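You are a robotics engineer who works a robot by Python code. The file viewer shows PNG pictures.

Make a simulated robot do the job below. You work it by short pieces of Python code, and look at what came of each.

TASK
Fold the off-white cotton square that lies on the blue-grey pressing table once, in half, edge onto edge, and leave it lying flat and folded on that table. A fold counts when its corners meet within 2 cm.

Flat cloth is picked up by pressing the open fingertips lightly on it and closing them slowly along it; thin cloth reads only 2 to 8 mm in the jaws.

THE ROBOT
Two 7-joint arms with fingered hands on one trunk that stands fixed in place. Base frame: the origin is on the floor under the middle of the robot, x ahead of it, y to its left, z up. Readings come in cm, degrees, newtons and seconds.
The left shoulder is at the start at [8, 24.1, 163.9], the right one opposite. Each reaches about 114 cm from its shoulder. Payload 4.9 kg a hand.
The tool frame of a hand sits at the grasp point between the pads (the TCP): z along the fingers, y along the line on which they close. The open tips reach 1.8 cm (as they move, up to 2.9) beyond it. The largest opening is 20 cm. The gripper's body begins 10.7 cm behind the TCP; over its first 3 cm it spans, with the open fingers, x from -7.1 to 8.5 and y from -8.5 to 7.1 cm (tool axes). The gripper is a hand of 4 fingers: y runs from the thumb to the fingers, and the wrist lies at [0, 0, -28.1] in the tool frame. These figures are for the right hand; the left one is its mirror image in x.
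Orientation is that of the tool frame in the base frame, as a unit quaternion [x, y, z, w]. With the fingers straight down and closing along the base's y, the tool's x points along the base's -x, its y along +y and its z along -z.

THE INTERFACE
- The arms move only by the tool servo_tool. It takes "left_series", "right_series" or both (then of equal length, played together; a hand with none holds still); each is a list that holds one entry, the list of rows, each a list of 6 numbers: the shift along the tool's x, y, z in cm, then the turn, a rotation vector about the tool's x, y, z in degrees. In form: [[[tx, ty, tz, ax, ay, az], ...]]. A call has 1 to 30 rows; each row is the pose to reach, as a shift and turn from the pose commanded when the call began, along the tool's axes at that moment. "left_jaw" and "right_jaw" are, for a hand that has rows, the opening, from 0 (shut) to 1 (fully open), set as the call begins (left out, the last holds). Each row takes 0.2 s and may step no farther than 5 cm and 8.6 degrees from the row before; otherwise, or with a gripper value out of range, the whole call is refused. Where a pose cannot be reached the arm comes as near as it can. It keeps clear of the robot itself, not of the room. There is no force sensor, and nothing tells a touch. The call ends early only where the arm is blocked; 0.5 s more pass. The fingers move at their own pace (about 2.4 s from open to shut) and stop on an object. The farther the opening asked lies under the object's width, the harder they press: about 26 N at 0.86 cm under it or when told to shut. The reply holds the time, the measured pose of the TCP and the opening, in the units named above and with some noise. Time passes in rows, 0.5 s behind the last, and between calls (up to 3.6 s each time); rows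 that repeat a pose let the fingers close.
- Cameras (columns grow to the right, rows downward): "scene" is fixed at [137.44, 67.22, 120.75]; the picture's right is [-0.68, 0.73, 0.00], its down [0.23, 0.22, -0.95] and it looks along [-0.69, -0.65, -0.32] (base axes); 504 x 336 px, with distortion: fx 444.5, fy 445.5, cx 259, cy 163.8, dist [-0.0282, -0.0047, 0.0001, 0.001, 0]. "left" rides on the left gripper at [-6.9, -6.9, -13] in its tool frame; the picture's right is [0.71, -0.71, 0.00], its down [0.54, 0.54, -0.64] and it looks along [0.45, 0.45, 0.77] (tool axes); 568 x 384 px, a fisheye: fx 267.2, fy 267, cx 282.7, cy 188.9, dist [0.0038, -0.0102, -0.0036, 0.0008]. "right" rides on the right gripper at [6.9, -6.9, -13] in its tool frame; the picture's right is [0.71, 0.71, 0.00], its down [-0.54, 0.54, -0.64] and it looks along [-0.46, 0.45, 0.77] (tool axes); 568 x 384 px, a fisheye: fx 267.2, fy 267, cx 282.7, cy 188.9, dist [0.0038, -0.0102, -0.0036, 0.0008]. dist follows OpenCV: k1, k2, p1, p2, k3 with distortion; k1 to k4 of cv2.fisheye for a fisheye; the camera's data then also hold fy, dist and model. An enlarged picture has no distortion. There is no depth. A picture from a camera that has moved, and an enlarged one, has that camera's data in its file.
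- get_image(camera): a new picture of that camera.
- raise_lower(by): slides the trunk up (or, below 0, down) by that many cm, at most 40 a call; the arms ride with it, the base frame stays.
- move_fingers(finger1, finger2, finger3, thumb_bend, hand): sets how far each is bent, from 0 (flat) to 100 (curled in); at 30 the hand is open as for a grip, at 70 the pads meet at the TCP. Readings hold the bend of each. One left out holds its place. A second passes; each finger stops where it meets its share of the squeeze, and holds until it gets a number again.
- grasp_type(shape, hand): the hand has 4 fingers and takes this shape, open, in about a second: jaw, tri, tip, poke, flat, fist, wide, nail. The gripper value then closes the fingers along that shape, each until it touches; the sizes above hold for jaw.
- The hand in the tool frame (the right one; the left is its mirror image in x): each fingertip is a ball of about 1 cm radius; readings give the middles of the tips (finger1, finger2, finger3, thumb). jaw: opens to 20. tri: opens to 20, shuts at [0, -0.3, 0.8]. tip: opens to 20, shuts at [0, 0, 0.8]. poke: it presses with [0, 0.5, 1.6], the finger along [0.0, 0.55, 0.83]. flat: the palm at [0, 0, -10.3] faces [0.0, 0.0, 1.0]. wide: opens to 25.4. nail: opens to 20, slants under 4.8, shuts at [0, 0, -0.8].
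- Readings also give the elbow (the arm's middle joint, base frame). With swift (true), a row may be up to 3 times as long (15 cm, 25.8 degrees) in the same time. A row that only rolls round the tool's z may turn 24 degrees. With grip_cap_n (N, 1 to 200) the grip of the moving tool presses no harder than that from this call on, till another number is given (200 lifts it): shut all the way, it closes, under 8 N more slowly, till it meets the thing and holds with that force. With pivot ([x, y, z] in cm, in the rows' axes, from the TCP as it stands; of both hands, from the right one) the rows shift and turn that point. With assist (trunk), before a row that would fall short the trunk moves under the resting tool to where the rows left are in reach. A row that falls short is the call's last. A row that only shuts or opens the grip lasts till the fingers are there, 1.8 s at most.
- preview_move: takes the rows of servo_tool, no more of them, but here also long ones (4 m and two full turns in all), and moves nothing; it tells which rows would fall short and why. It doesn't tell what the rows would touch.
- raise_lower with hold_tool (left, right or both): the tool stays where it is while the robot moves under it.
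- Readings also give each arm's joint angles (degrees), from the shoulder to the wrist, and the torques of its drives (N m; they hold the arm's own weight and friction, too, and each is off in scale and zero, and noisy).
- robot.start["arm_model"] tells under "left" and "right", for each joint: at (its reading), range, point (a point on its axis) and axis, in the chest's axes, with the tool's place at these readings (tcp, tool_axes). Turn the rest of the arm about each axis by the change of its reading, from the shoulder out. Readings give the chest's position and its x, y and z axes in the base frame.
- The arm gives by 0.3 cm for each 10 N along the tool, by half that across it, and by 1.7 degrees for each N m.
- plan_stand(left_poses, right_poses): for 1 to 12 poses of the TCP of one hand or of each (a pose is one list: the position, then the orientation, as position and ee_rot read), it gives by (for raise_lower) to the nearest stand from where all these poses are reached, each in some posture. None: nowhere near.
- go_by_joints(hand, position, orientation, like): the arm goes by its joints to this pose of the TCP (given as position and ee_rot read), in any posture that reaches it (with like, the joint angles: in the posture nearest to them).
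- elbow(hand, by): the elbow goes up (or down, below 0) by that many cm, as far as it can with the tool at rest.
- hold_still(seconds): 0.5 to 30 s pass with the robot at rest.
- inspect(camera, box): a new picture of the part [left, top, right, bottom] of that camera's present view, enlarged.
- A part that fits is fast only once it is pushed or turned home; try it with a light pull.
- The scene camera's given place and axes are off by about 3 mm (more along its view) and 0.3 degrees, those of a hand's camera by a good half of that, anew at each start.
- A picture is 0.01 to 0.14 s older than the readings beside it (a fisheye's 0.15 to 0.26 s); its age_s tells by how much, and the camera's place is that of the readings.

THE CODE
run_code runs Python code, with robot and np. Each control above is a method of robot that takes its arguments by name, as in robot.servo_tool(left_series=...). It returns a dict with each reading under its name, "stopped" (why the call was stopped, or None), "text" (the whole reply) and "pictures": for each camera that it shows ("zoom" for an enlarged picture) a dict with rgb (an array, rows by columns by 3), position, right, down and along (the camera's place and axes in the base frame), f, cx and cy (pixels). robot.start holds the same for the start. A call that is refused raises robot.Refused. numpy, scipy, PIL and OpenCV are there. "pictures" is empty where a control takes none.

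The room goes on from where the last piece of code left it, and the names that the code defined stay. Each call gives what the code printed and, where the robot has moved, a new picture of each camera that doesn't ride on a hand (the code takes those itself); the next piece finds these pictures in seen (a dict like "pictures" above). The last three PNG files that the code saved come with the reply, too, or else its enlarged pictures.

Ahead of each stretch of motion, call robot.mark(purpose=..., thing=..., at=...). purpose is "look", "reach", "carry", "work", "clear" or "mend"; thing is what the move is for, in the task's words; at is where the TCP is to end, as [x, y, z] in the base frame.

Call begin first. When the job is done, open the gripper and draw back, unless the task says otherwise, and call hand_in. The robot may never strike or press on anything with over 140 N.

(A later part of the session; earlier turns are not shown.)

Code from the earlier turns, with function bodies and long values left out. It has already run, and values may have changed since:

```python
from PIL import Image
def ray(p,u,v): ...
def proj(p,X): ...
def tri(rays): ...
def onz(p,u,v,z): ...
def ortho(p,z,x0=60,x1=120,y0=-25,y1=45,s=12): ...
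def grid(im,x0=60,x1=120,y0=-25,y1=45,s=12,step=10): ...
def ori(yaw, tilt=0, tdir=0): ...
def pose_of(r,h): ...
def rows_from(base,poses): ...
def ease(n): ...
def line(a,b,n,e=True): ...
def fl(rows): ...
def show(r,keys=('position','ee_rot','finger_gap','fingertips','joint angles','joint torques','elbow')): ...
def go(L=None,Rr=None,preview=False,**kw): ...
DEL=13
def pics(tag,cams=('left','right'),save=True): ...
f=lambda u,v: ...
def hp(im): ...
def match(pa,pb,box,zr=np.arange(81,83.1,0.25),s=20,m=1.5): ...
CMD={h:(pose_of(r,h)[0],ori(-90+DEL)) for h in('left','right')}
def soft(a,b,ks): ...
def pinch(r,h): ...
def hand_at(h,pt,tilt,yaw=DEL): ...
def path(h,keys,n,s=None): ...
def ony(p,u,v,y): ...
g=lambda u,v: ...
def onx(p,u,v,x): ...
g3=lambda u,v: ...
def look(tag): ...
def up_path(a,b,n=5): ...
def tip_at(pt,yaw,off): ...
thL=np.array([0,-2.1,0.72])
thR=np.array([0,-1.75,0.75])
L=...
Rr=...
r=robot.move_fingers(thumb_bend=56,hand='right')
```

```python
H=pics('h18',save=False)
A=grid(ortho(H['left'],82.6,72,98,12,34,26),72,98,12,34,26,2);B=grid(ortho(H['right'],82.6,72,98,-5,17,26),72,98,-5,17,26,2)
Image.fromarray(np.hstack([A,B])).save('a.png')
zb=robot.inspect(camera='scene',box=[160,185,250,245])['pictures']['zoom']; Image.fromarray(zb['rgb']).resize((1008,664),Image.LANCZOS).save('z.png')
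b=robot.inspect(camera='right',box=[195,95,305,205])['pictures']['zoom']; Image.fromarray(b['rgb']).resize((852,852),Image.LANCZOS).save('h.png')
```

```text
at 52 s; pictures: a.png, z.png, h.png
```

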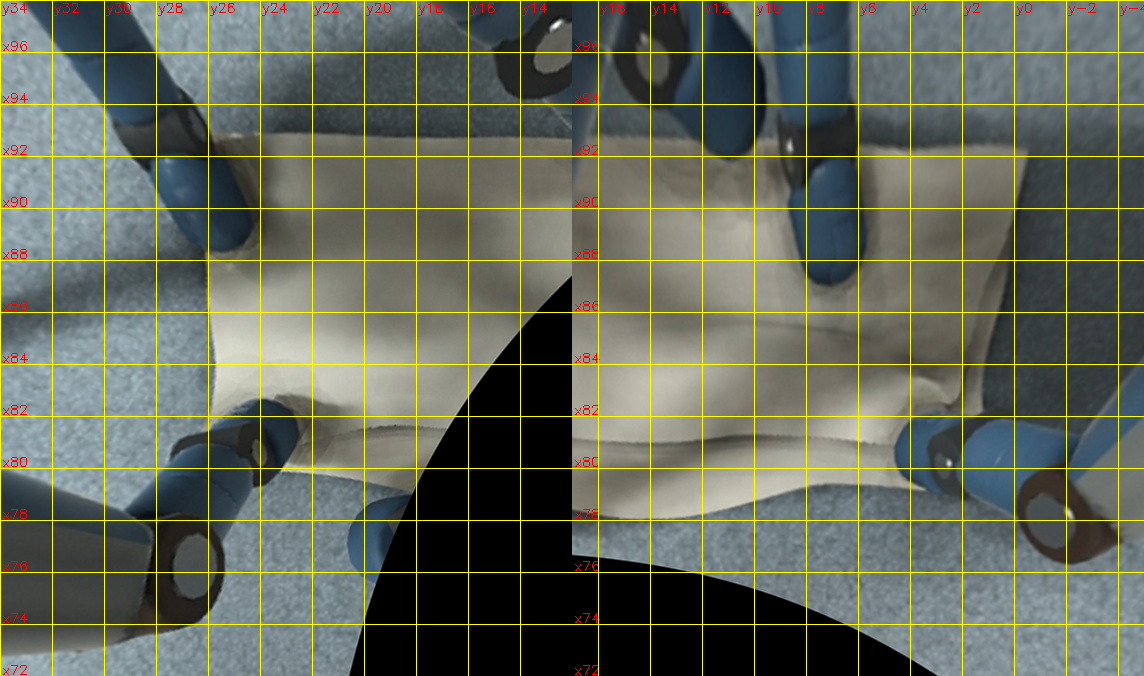

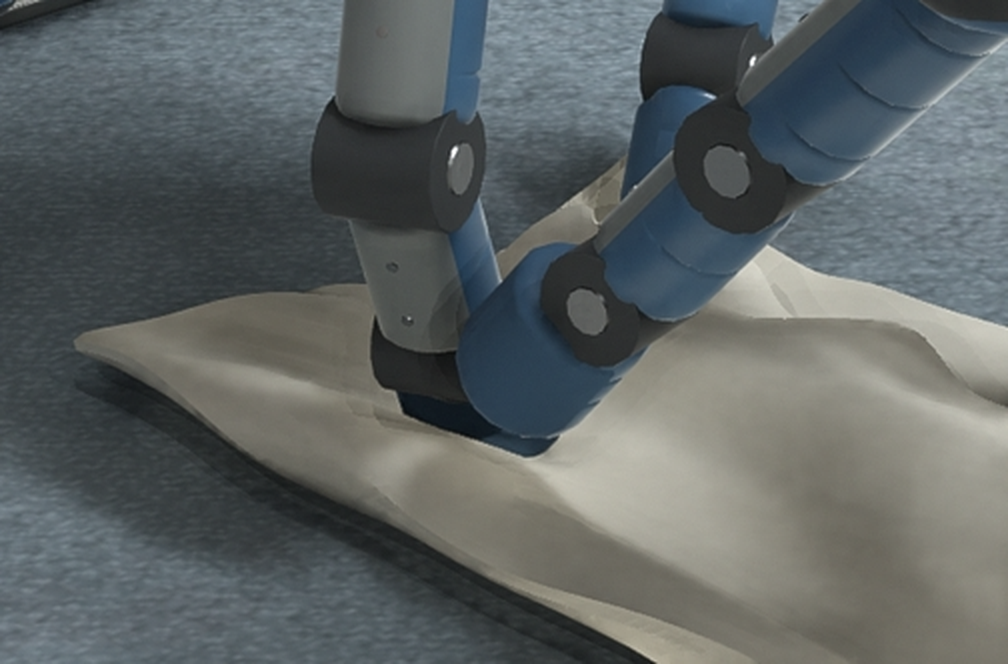

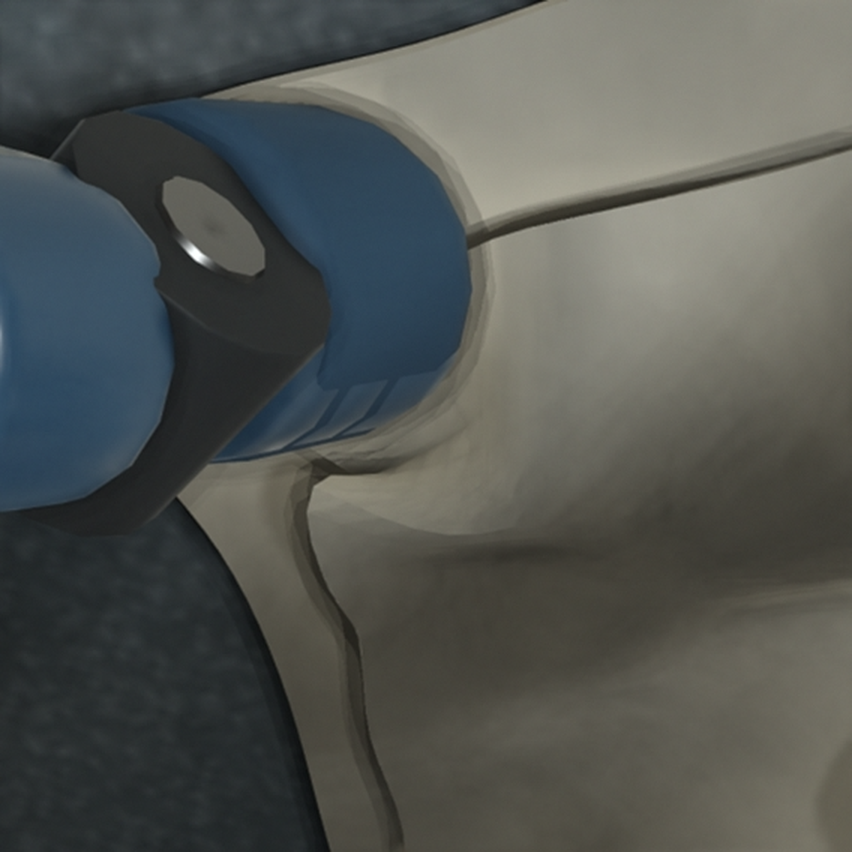

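```python
r=robot.move_fingers(thumb_bend=52,hand='right'); show(r,('position','bend','fingertips','joint torques'))
H=pics('h19',save=False)
A=grid(ortho(H['left'],82.6,72,98,12,34,26),72,98,12,34,26,2);B=grid(ortho(H['right'],82.6,72,98,-5,17,26),72,98,-5,17,26,2)
Image.fromarray(np.hstack([A,B])).save('a.png')
b=robot.inspect(camera='right',box=[185,85,305,205])['pictures']['zoom']; Image.fromarray(b['rgb']).resize((852,852),Image.LANCZOS).save('h.png')
```

```text
t 53.4 stopped None chest [0.71, 0.22, 136.6]
left {'position': [86.97, 24.97, 84.05], 'bend': [0.0, 67.0, 0.0, 51.0], 'fingertips': [[-14.53, 0.01, -1.25], [-0.03, 1.91, 0.77], [14.62, 0.02, -1.28], [0.0, -5.6, 0.69]], 'joint torques': [-0.19, 33.51, 6.14, 6.33, 0.04, -0.14, -0.05]}
right {'position': [83.96, 5.21, 83.85], 'bend': [0.0, 58.0, 0.0, 53.0], 'fingertips': [[14.57, 0.04, -1.29], [0.0, 4.17, 0.64], [-14.58, -0.03, -1.32], [0.03, -4.96, 0.72]], 'joint torques': [2.04, 33.05, 3.8, 6.94, -0.13, -0.64, -0.06]}
at 53 s; pictures: scene, a.png, h.png
```

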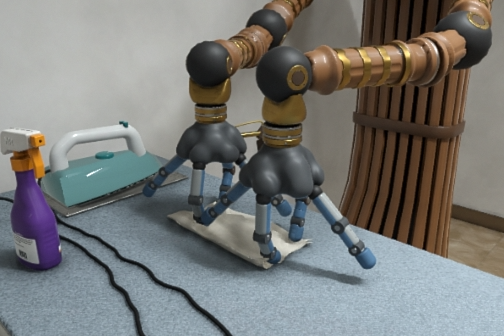

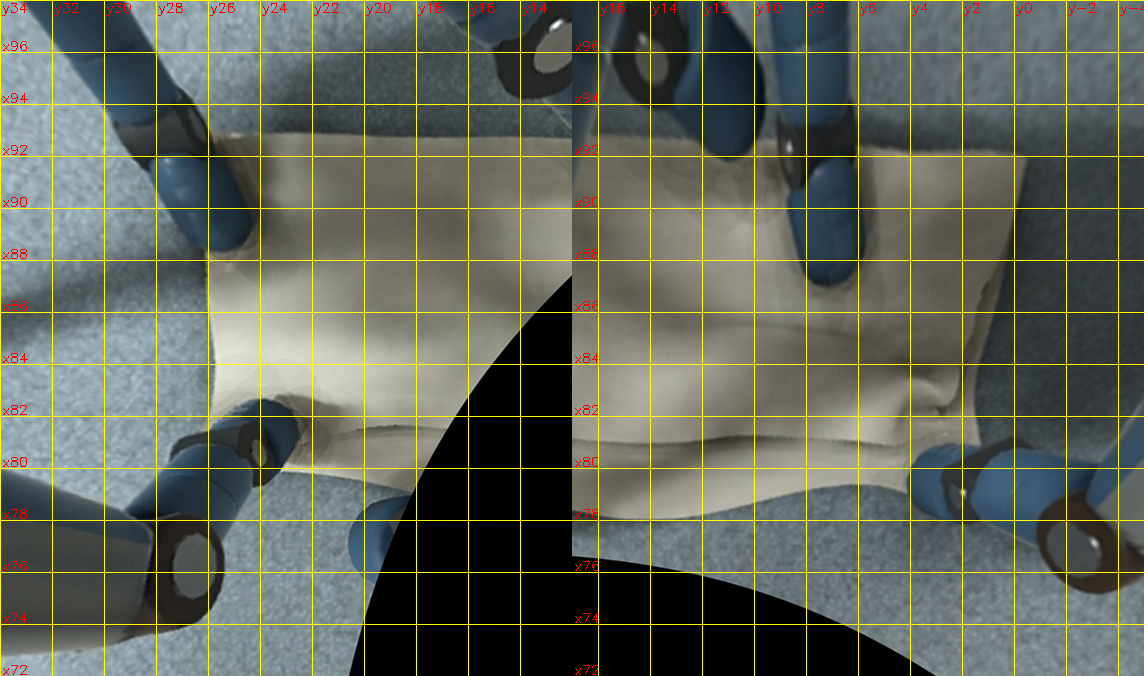

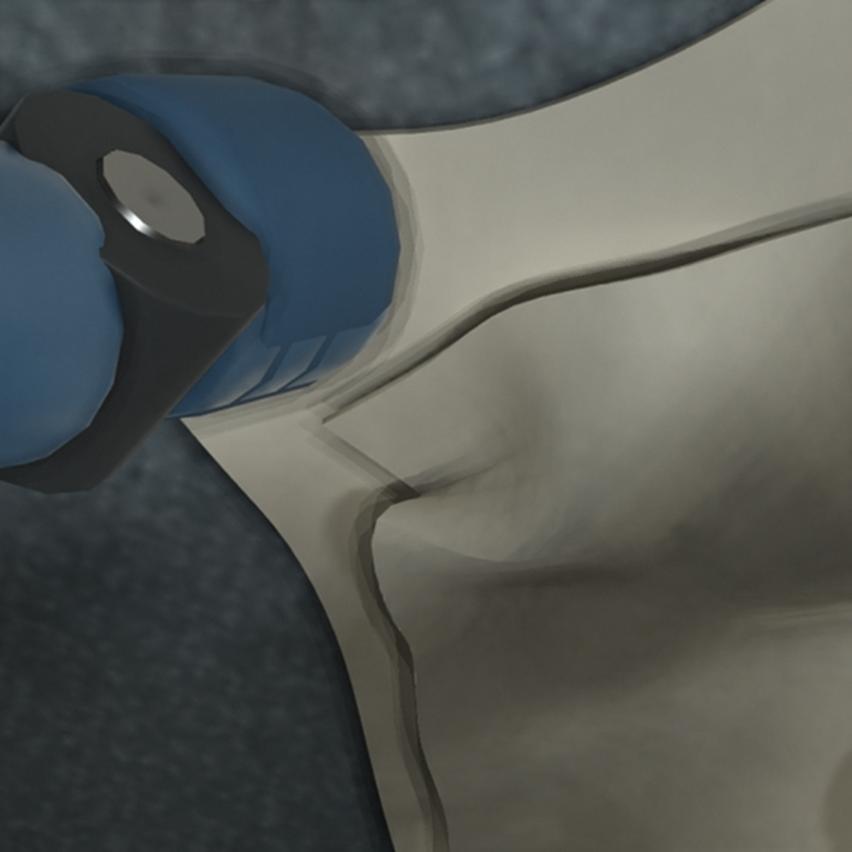

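```python
thR=np.array([0,-4.96,0.72])
def tip_at2(pt,yaw,tilt,off):
    Q=ori(-90+yaw,tilt,yaw); return (np.array(pt,float)-Q.apply(off),Q)
cur=CMD['right'][0]+CMD['right'][1].apply(thR); print(cur)
Rr=[tip_at2(p,y,t,thR) for p,y,t in [((cur[0],cur[1],83.6),25,1),((79.6,3.2,84.6),23,4),((80.2,3.45,85.0),19,7),((80.9,3.7,84.5),16,9),((81.6,3.85,83.8),15,10),((82.1,3.9,83.3),15,10),((82.2,3.9,82.97),15,10)]]
t=go(None,Rr,preview=True)['text']; print(t)
if t.startswith('every row'):
    robot.mark(purpose='mend',thing='upper right corner of the cotton square',at=[round(float(v),1) for v in Rr[-1][0]])
    r=go(None,Rr); show(r,('position','ee_rot','bend','fingertips','joint torques'))
    p,Q=pose_of(r,'right'); print(p+Q.apply(r['right_fingertips'][3]))
    H=pics('h20',save=False)
    A=grid(ortho(H['left'],82.6,72,98,12,34,26),72,98,12,34,26,2);B=grid(ortho(H['right'],82.6,72,98,-5,17,26),72,98,-5,17,26,2)
    Image.fromarray(np.hstack([A,B])).save('a.png')
    b=robot.inspect(camera='right',box=[175,75,315,215])['pictures']['zoom']; Image.fromarray(b['rgb']).resize((852,852),Image.LANCZOS).save('h.png')
    zb=robot.inspect(camera='scene',box=[160,185,250,245])['pictures']['zoom']; Image.fromarray(zb['rgb']).resize((1008,664),Image.LANCZOS).save('z.png')
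```

```text
[79.390752    3.04339538 82.91      ]
every row is in reach
right fingertips at the last pose, as now bent (base frame): [[82.9, 19.1, 85.7], [91.0, 6.1, 84.5], [90.5, -9.1, 85.7], [82.3, 3.8, 82.9]]
t 55.1 stopped None chest [0.64, 0.18, 136.62]
left {'position': [86.94, 24.96, 84.06], 'ee_rot': [0.624, 0.782, 0.001, 0.002], 'bend': [0.0, 67.0, 0.0, 51.0], 'fingertips': [[-14.53, 0.01, -1.25], [-0.03, 1.91, 0.77], [14.62, 0.02, -1.28], [0.0, -5.6, 0.69]], 'joint torques': [-0.28, 34.21, 6.42, 6.48, 0.32, -0.23, -0.05]}
right {'position': [86.89, 5.1, 84.92], 'ee_rot': [0.607, 0.791, 0.064, 0.049], 'bend': [0.0, 56.0, 0.0, 52.0], 'fingertips': [[14.57, 0.04, -1.29], [0.03, 4.55, 0.77], [-14.58, -0.03, -1.32], [-0.05, -5.57, 0.77]], 'joint torques': [0.8, 34.37, 5.06, 8.57, -0.38, 1.42, -0.1]}
[81.71191665  3.66139036 83.26526283]
at 55 s; pictures: scene, a.png, h.png, z.png
```

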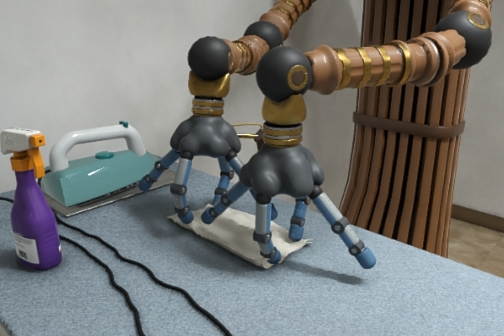

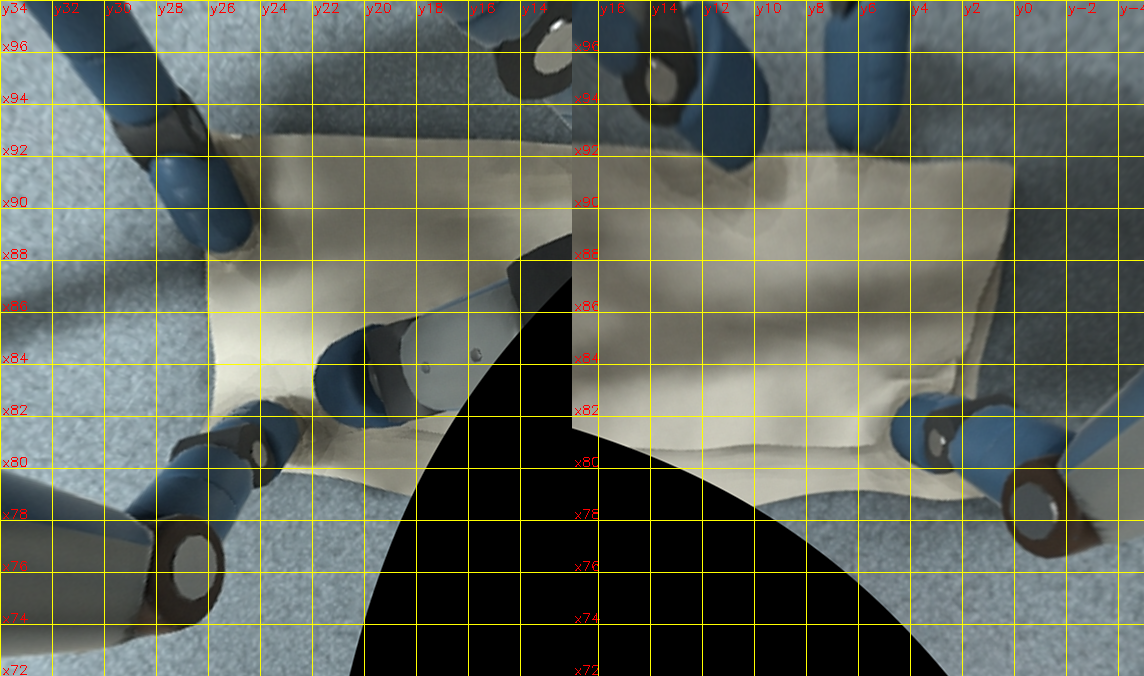

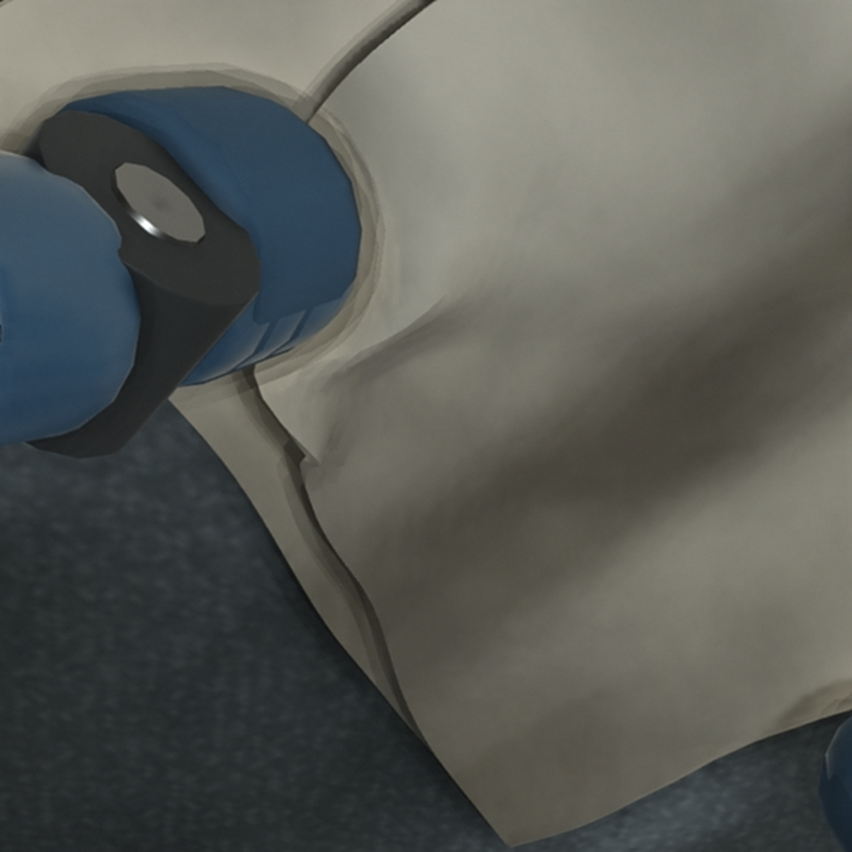

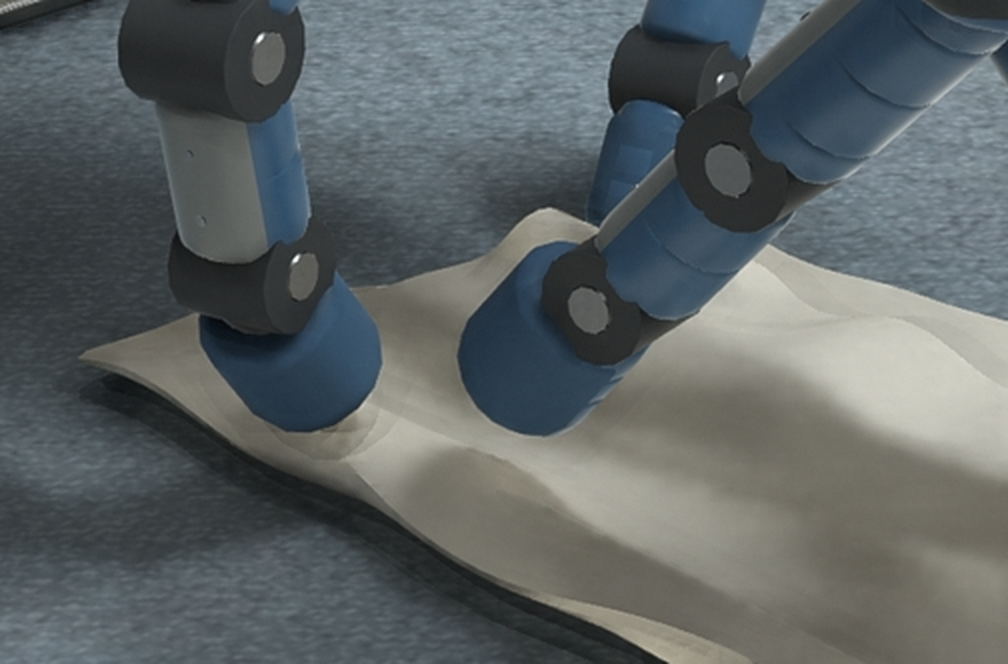

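```python
def slide(h,d,n=5,dz=0):
    a=CMD[h]; return [(a[0]+np.array([d[0]*k,d[1]*k,dz]),a[1]) for k in ease(n)]
L=slide('left',(-0.9,0),dz=0.22); Rr=slide('right',(-1.6,-1.0),dz=0.1)
robot.mark(purpose='mend',thing='slide the upper corners of the cotton square onto the lower ones',at=[round(float(v),1) for v in Rr[-1][0]])
r=go(L,Rr); show(r,('position','fingertips','joint torques'))
for h in('left','right'):
    p,Q=pose_of(r,h); print(p+Q.apply(r[h+'_fingertips'][3]))
def look2(tag):
    H=pics(tag,save=False)
    A=grid(ortho(H['left'],82.6,72,98,12,34,26),72,98,12,34,26,2);B=grid(ortho(H['right'],82.6,72,98,-5,17,26),72,98,-5,17,26,2)
    Image.fromarray(np.hstack([A,B])).save('a.png')
    b=robot.inspect(camera='right',box=[175,75,315,215])['pictures']['zoom']; Image.fromarray(b['rgb']).resize((852,852),Image.LANCZOS).save('h.png')
    z1=robot.inspect(camera='scene',box=[150,165,345,295])['pictures']['zoom']; Image.fromarray(z1['rgb']).resize((1008,664),Image.LANCZOS).save('z.png')
    return dict(H=H,b=b,z1=z1)
V=look2('h21')
```

```text
t 56.4 stopped None chest [0.73, 0.13, 136.64]
left {'position': [86.1, 24.73, 84.01], 'fingertips': [[-14.53, 0.01, -1.25], [0.02, 2.06, 0.66], [14.62, 0.02, -1.28], [0.0, -5.6, 0.69]], 'joint torques': [0.71, 32.22, 6.41, 6.85, 0.28, -0.67, -0.04]}
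right {'position': [85.52, 4.15, 84.63], 'fingertips': [[14.57, 0.04, -1.29], [0.03, 4.55, 0.77], [-14.58, -0.03, -1.32], [0.01, -4.96, 0.73]], 'joint torques': [0.77, 33.95, 5.58, 8.4, -0.11, -0.52, -0.14]}
[80.64671956 23.47812097 83.2815555 ]
[80.91588224  2.95061185 83.04944069]
at 56 s; pictures: scene, a.png, h.png, z.png
```

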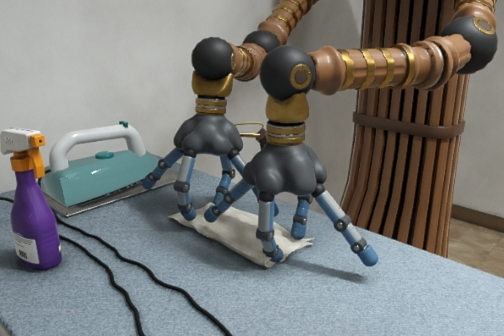

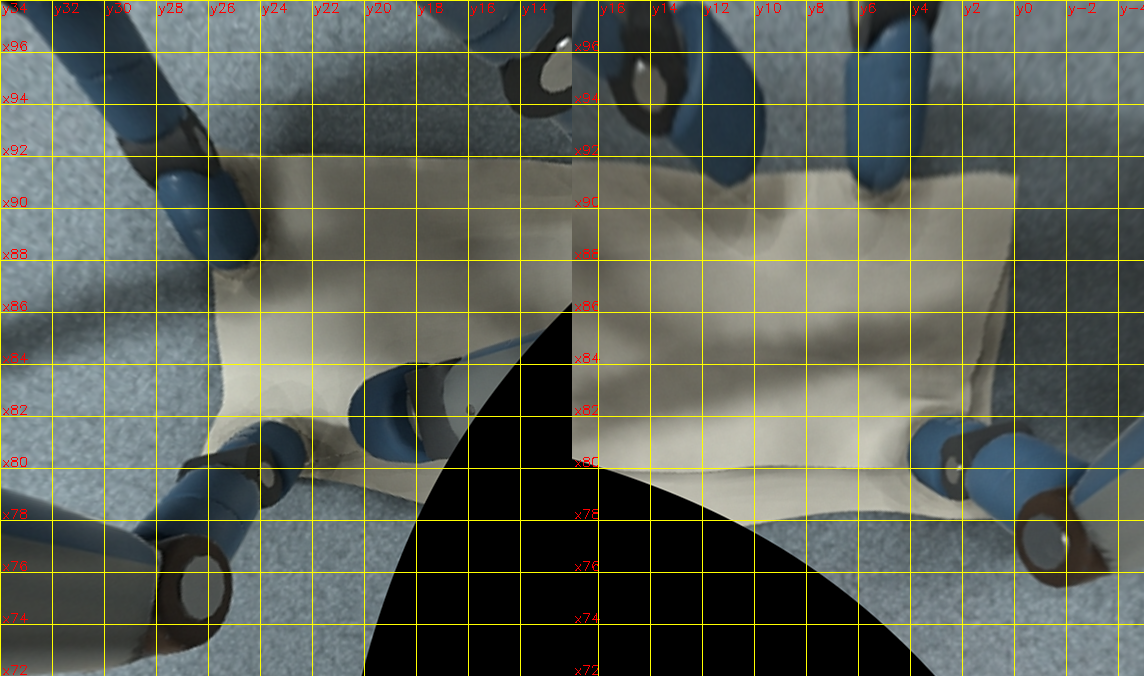

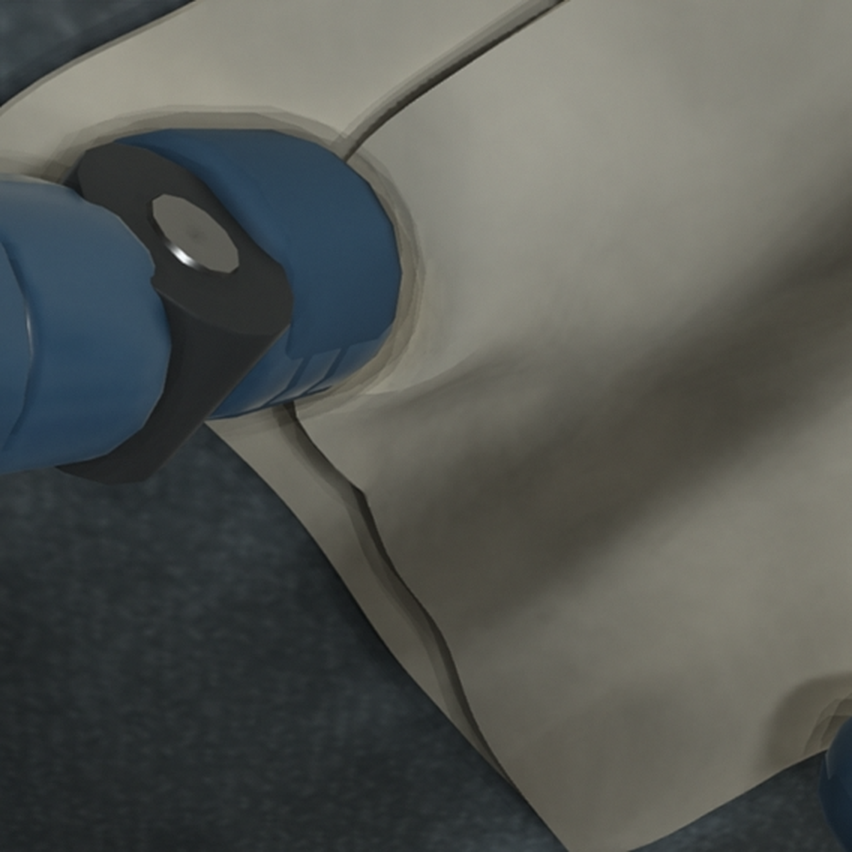

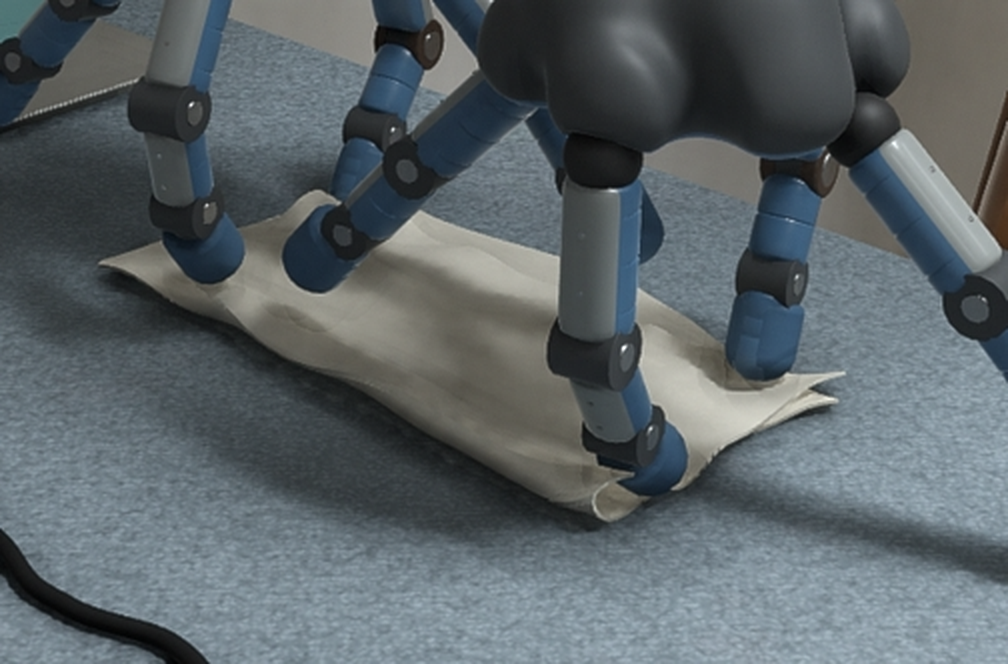

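```python
UL=(CMD['left'][0]+[0,1.5,5.5],CMD['left'][1]); UR=(CMD['right'][0]+[1.5,1.0,3.5],CMD['right'][1])
robot.mark(purpose='clear',thing='cotton square',at=[round(float(v),1) for v in UL[0]])
r=go(up_path(CMD['left'],UL),up_path(CMD['right'],UR)); show(r,('position','fingertips','joint torques'))
V=look2('h22')
zb=robot.inspect(camera='scene',box=[170,180,254,236])['pictures']['zoom']; za=robot.inspect(camera='scene',box=[250,220,334,276])['pictures']['zoom']
Image.fromarray(np.vstack([zb['rgb'],za['rgb']])).resize((1008,1328),Image.LANCZOS).save('z.png')
```

```text
t 57.9 stopped None chest [0.79, 0.1, 136.59]
left {'position': [85.87, 26.46, 89.43], 'fingertips': [[-14.53, 0.01, -1.25], [0.02, 2.21, 0.8], [14.62, 0.02, -1.28], [0.02, -6.06, 0.82]], 'joint torques': [-0.28, 38.77, 9.45, 8.35, 0.12, 0.15, -0.08]}
right {'position': [86.83, 5.15, 87.81], 'fingertips': [[14.57, 0.04, -1.29], [0.03, 4.55, 0.77], [-14.58, -0.03, -1.32], [0.04, -5.41, 0.81]], 'joint torques': [0.79, 39.23, 6.19, 10.64, -0.02, 0.23, -0.04]}
at 58 s; pictures: scene, a.png, h.png, z.png
```

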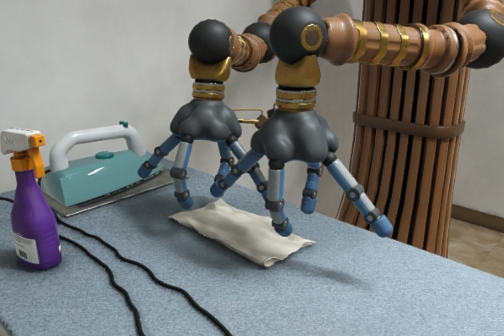

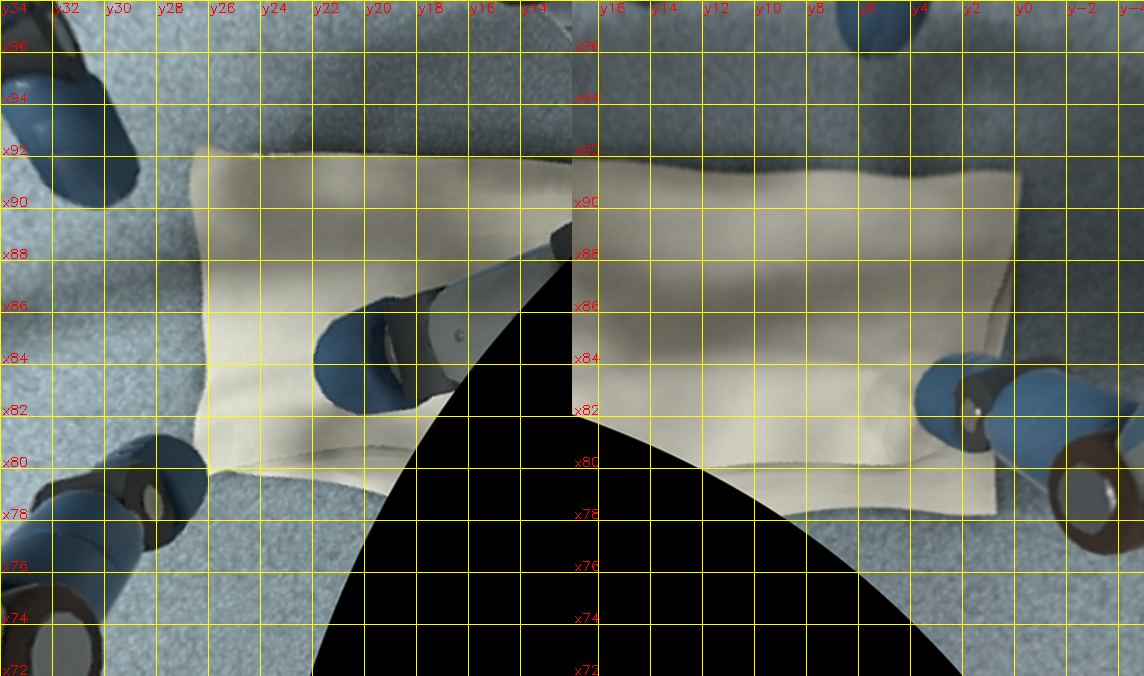

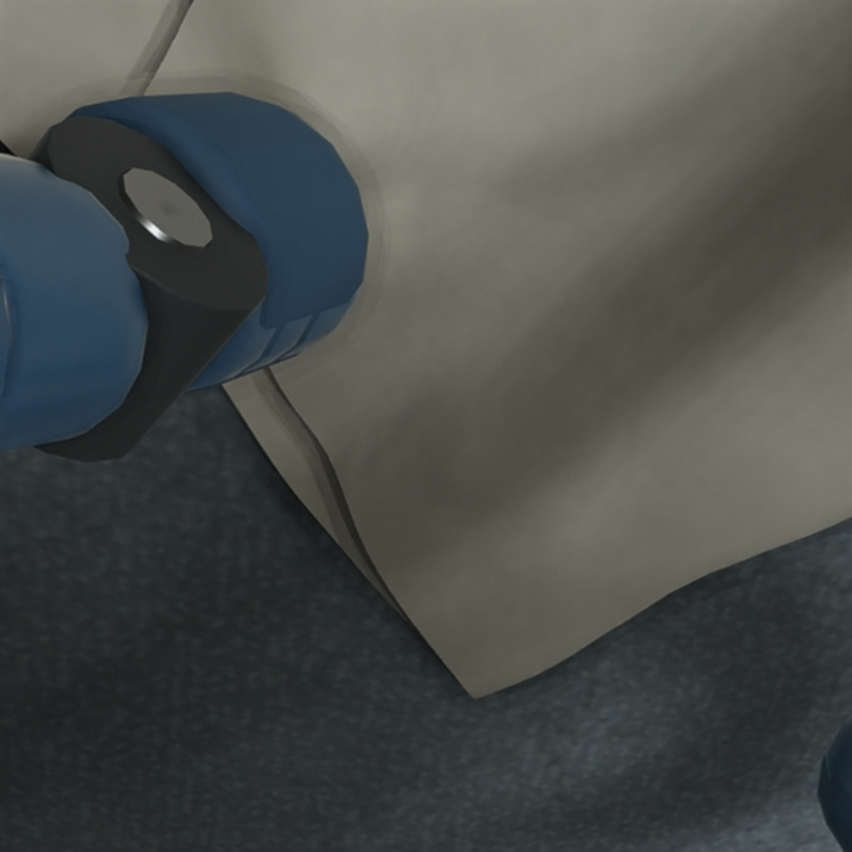

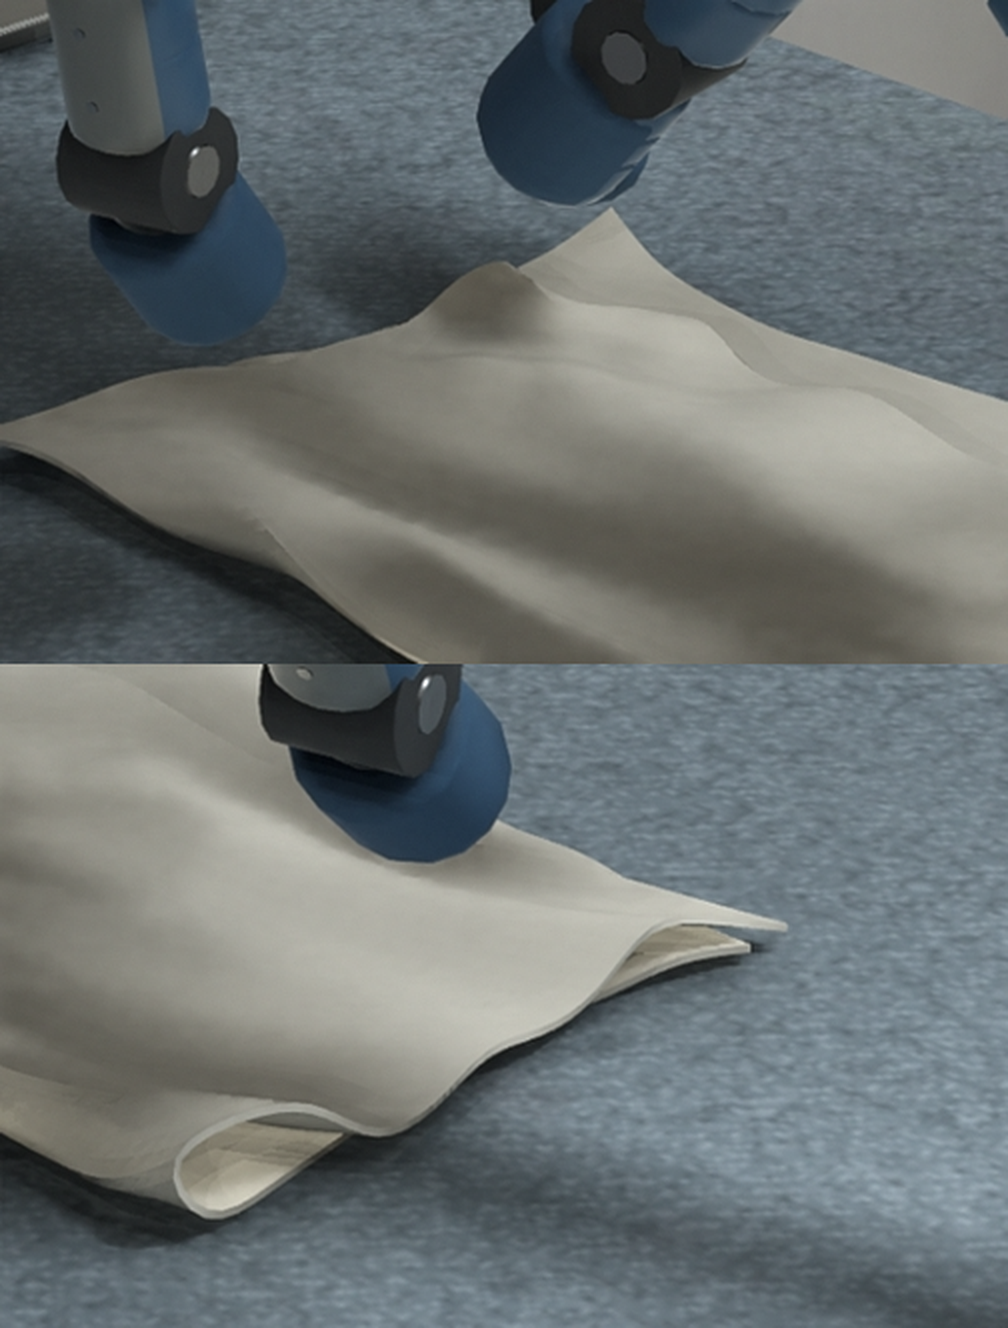

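```python
WL=(np.array([76.0,36.0,97.0]),ori(-90+DEL,5,DEL))
LR=(np.array([85.0,0.0,88.0]),ori(-90+17,3,17))
L=line(CMD['left'],WL,8); Rr=line(CMD['right'],LR,8)
t=go(L,Rr,preview=True)['text']; print(t)
if t.startswith('every row'):
    robot.mark(purpose='look',thing='upper right corner of the cotton square',at=[85,0,88])
    r=go(L,Rr,left_jaw=0.5,right_jaw=0.2); show(r,('position','bend','fingertips','joint torques'))
    V=look2('h23')
    b=robot.inspect(camera='right',box=[250,60,360,170])['pictures']['zoom']; Image.fromarray(b['rgb']).resize((1136,1136),Image.LANCZOS).save('h.png')
    zb=robot.inspect(camera='scene',box=[170,180,254,236])['pictures']['zoom']; Image.fromarray(zb['rgb']).resize((1008,664),Image.LANCZOS).save('z.png')
```

```text
every row is in reach
left fingertips at the last pose, as now bent (base frame): [[79.2, 21.8, 98.2], [78.2, 36.5, 96.3], [72.6, 50.2, 98.2], [70.3, 34.7, 95.5]]
right fingertips at the last pose, as now bent (base frame): [[80.8, 13.9, 89.2], [89.4, 1.2, 87.3], [89.3, -14.1, 89.2], [80.0, -1.7, 86.8]]
t 59.9 stopped None chest [0.72, 0.25, 136.58]
left {'position': [75.95, 36.02, 96.97], 'bend': [0.0, 50.0, 0.0, 50.0], 'fingertips': [[-14.53, 0.01, -1.25], [0.01, 5.95, 0.8], [14.62, 0.02, -1.28], [0.02, -6.06, 0.82]], 'joint torques': [0.09, 32.23, 11.07, 7.75, 0.02, 0.07, -0.04]}
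right {'position': [85.06, -0.03, 87.81], 'bend': [0.0, 62.0, 0.0, 62.0], 'fingertips': [[14.57, 0.04, -1.29], [0.02, 2.92, 0.8], [-14.58, -0.03, -1.32], [0.05, -2.86, 0.84]], 'joint torques': [-0.16, 39.98, 6.71, 10.24, 0.16, 0.11, -0.12]}
at 60 s; pictures: scene, a.png, h.png, z.png
```

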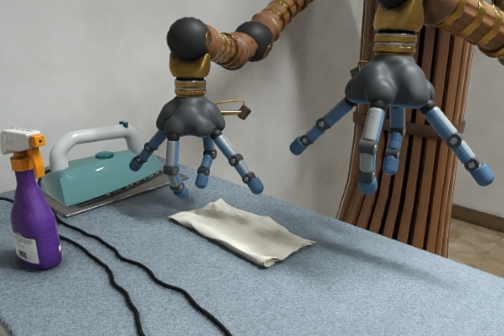

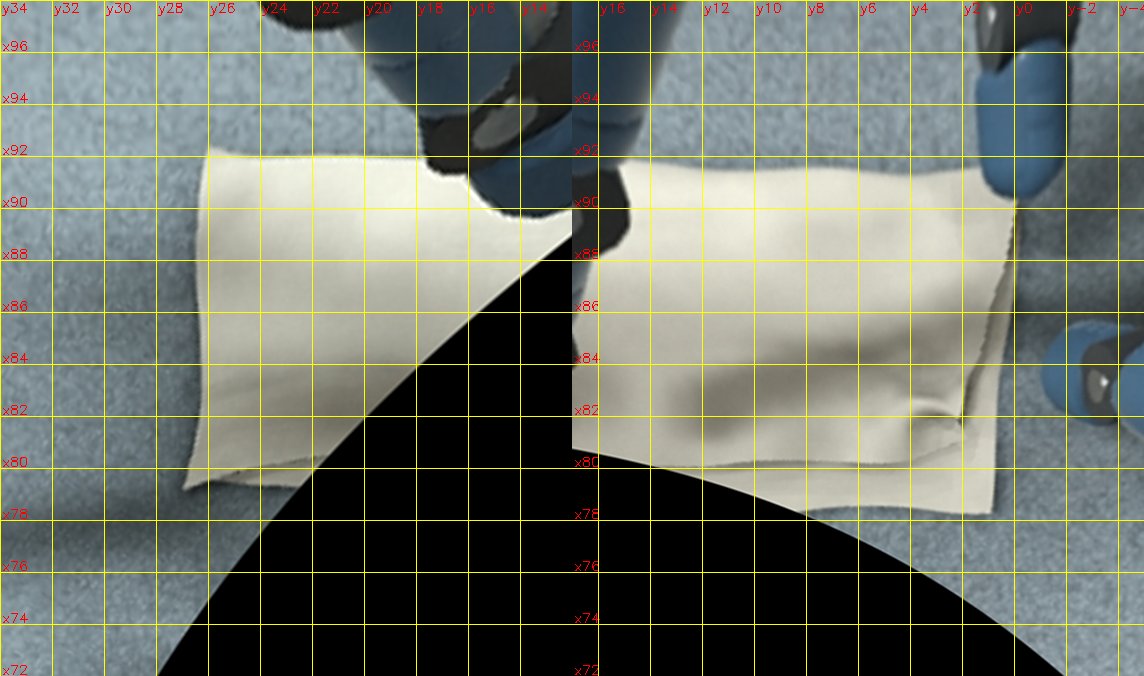

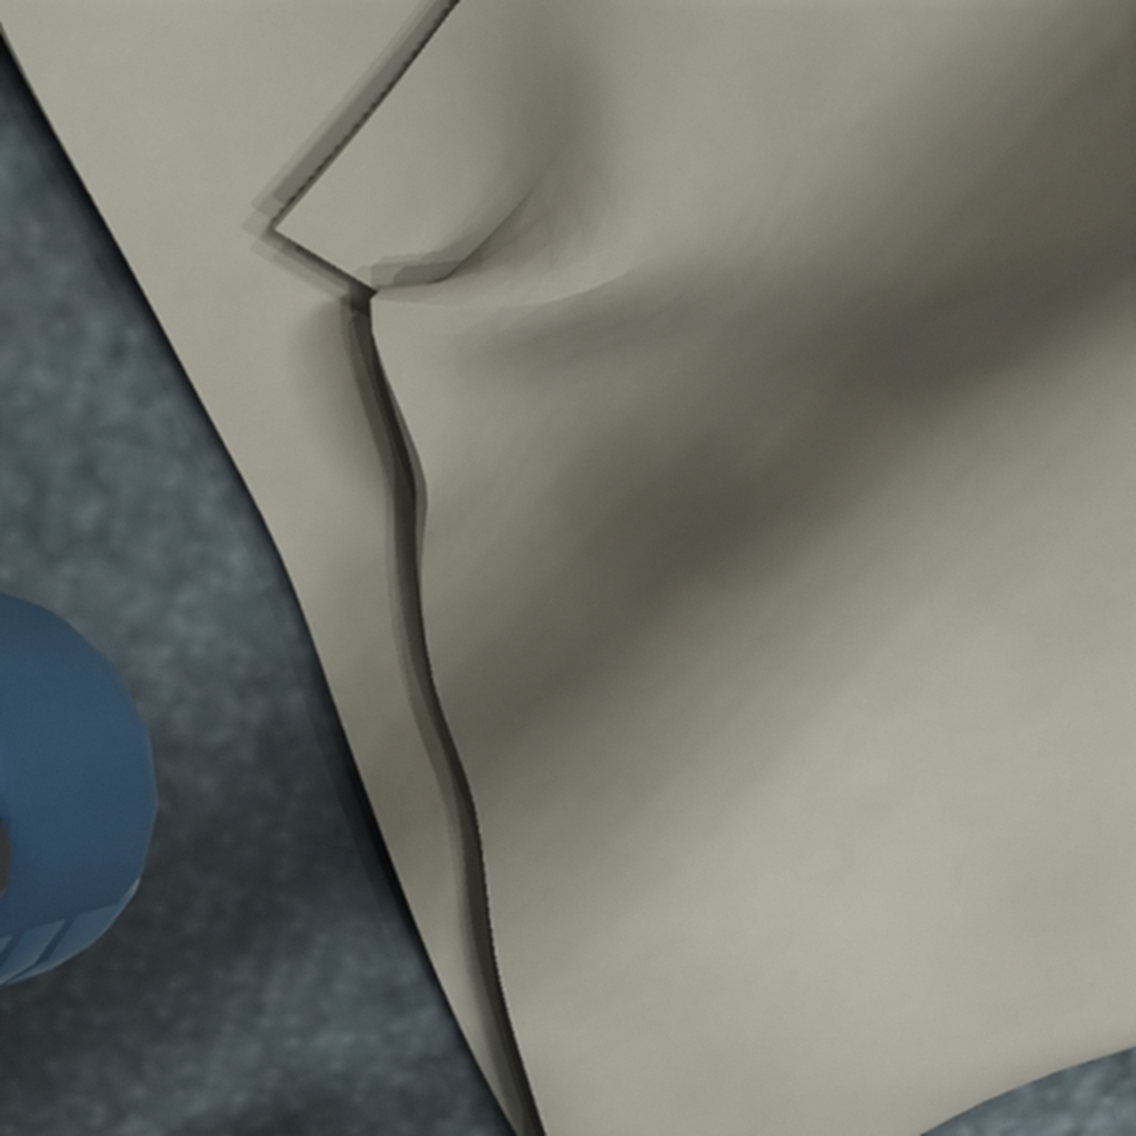

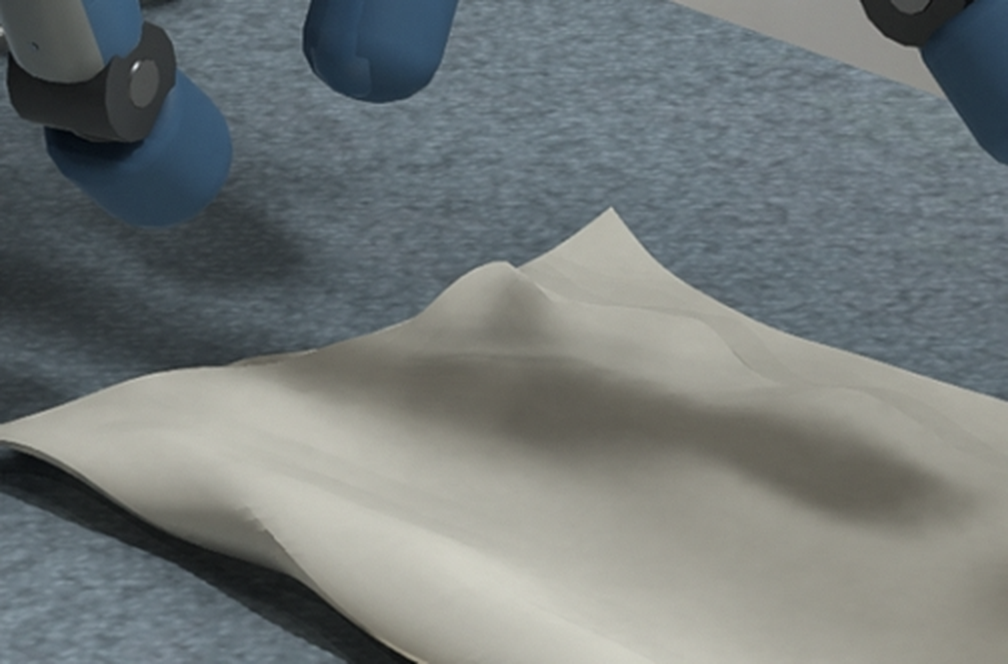

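```python
robot.mark(purpose='mend',thing='tuck at the upper right corner of the cotton square',at=[83.6,3.1,83.7])
r=robot.move_fingers(finger2=51,thumb_bend=65,hand='right'); show(r,('position','bend','fingertips'))
thR=np.array([0,-2.25,0.8])
Rr=[tip_at2(p,y,t,thR) for p,y,t in [((81.9,0.4,86.7),15,2.5),((80.7,1.8,86.0),11,1.5),((80.2,2.7,85.1),7,0.5),((80.6,2.9,84.4),5,0),((81.1,2.9,83.85),5,0),((81.35,2.9,83.3),5,0),((81.4,2.9,82.92),5,0)]]
t=go(None,Rr,preview=True)['text']; print(t)
if t.startswith('every row'):
    r=go(None,Rr); show(r,('position','ee_rot','bend','fingertips','joint torques'))
    p,Q=pose_of(r,'right'); print(p+Q.apply(r['right_fingertips'][3]),p+Q.apply(r['right_fingertips'][1]))
    V=look2('h24')
    zb=robot.inspect(camera='scene',box=[170,180,254,236])['pictures']['zoom']; Image.fromarray(zb['rgb']).resize((1008,664),Image.LANCZOS).save('z.png')
```

```text
t 61.1 stopped None chest [0.75, 0.23, 136.59]
left {'position': [75.98, 36.0, 96.97], 'bend': [0.0, 50.0, 0.0, 50.0], 'fingertips': [[-14.53, 0.01, -1.25], [0.01, 5.95, 0.8], [14.62, 0.02, -1.28], [0.02, -6.06, 0.82]]}
right {'position': [85.09, -0.07, 87.86], 'bend': [0.0, 58.0, 0.0, 65.0], 'fingertips': [[14.57, 0.04, -1.29], [0.05, 4.14, 0.73], [-14.58, -0.03, -1.32], [-0.07, -2.35, 0.77]]}
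every row is in reach
right fingertips at the last pose, as now bent (base frame): [[82.5, 17.6, 84.9], [87.8, 3.4, 82.9], [85.0, -11.5, 84.9], [81.4, 2.8, 82.8]]
t 62.8 stopped None chest [0.57, 0.27, 136.47]
left {'position': [75.87, 36.02, 97.07], 'ee_rot': [0.623, 0.781, 0.037, 0.028], 'bend': [0.0, 50.0, 0.0, 50.0], 'fingertips': [[-14.53, 0.01, -1.25], [0.01, 5.95, 0.8], [14.62, 0.02, -1.28], [0.02, -6.06, 0.82]], 'joint torques': [-0.4, 31.78, 10.84, 7.58, -0.11, 0.28, -0.1]}
right {'position': [83.55, 2.92, 84.13], 'ee_rot': [0.674, 0.739, -0.002, -0.001], 'bend': [0.0, 51.0, 0.0, 65.0], 'fingertips': [[14.57, 0.04, -1.29], [0.05, 5.7, 0.84], [-14.58, -0.03, -1.32], [-0.02, -2.17, 0.83]], 'joint torques': [0.56, 33.79, 4.55, 7.26, -0.08, 0.65, -0.1]}
[81.38755728  2.69953333 83.30936857] [89.21778059  3.49172765 83.26542458]
at 63 s; pictures: scene, a.png, h.png, z.png
```

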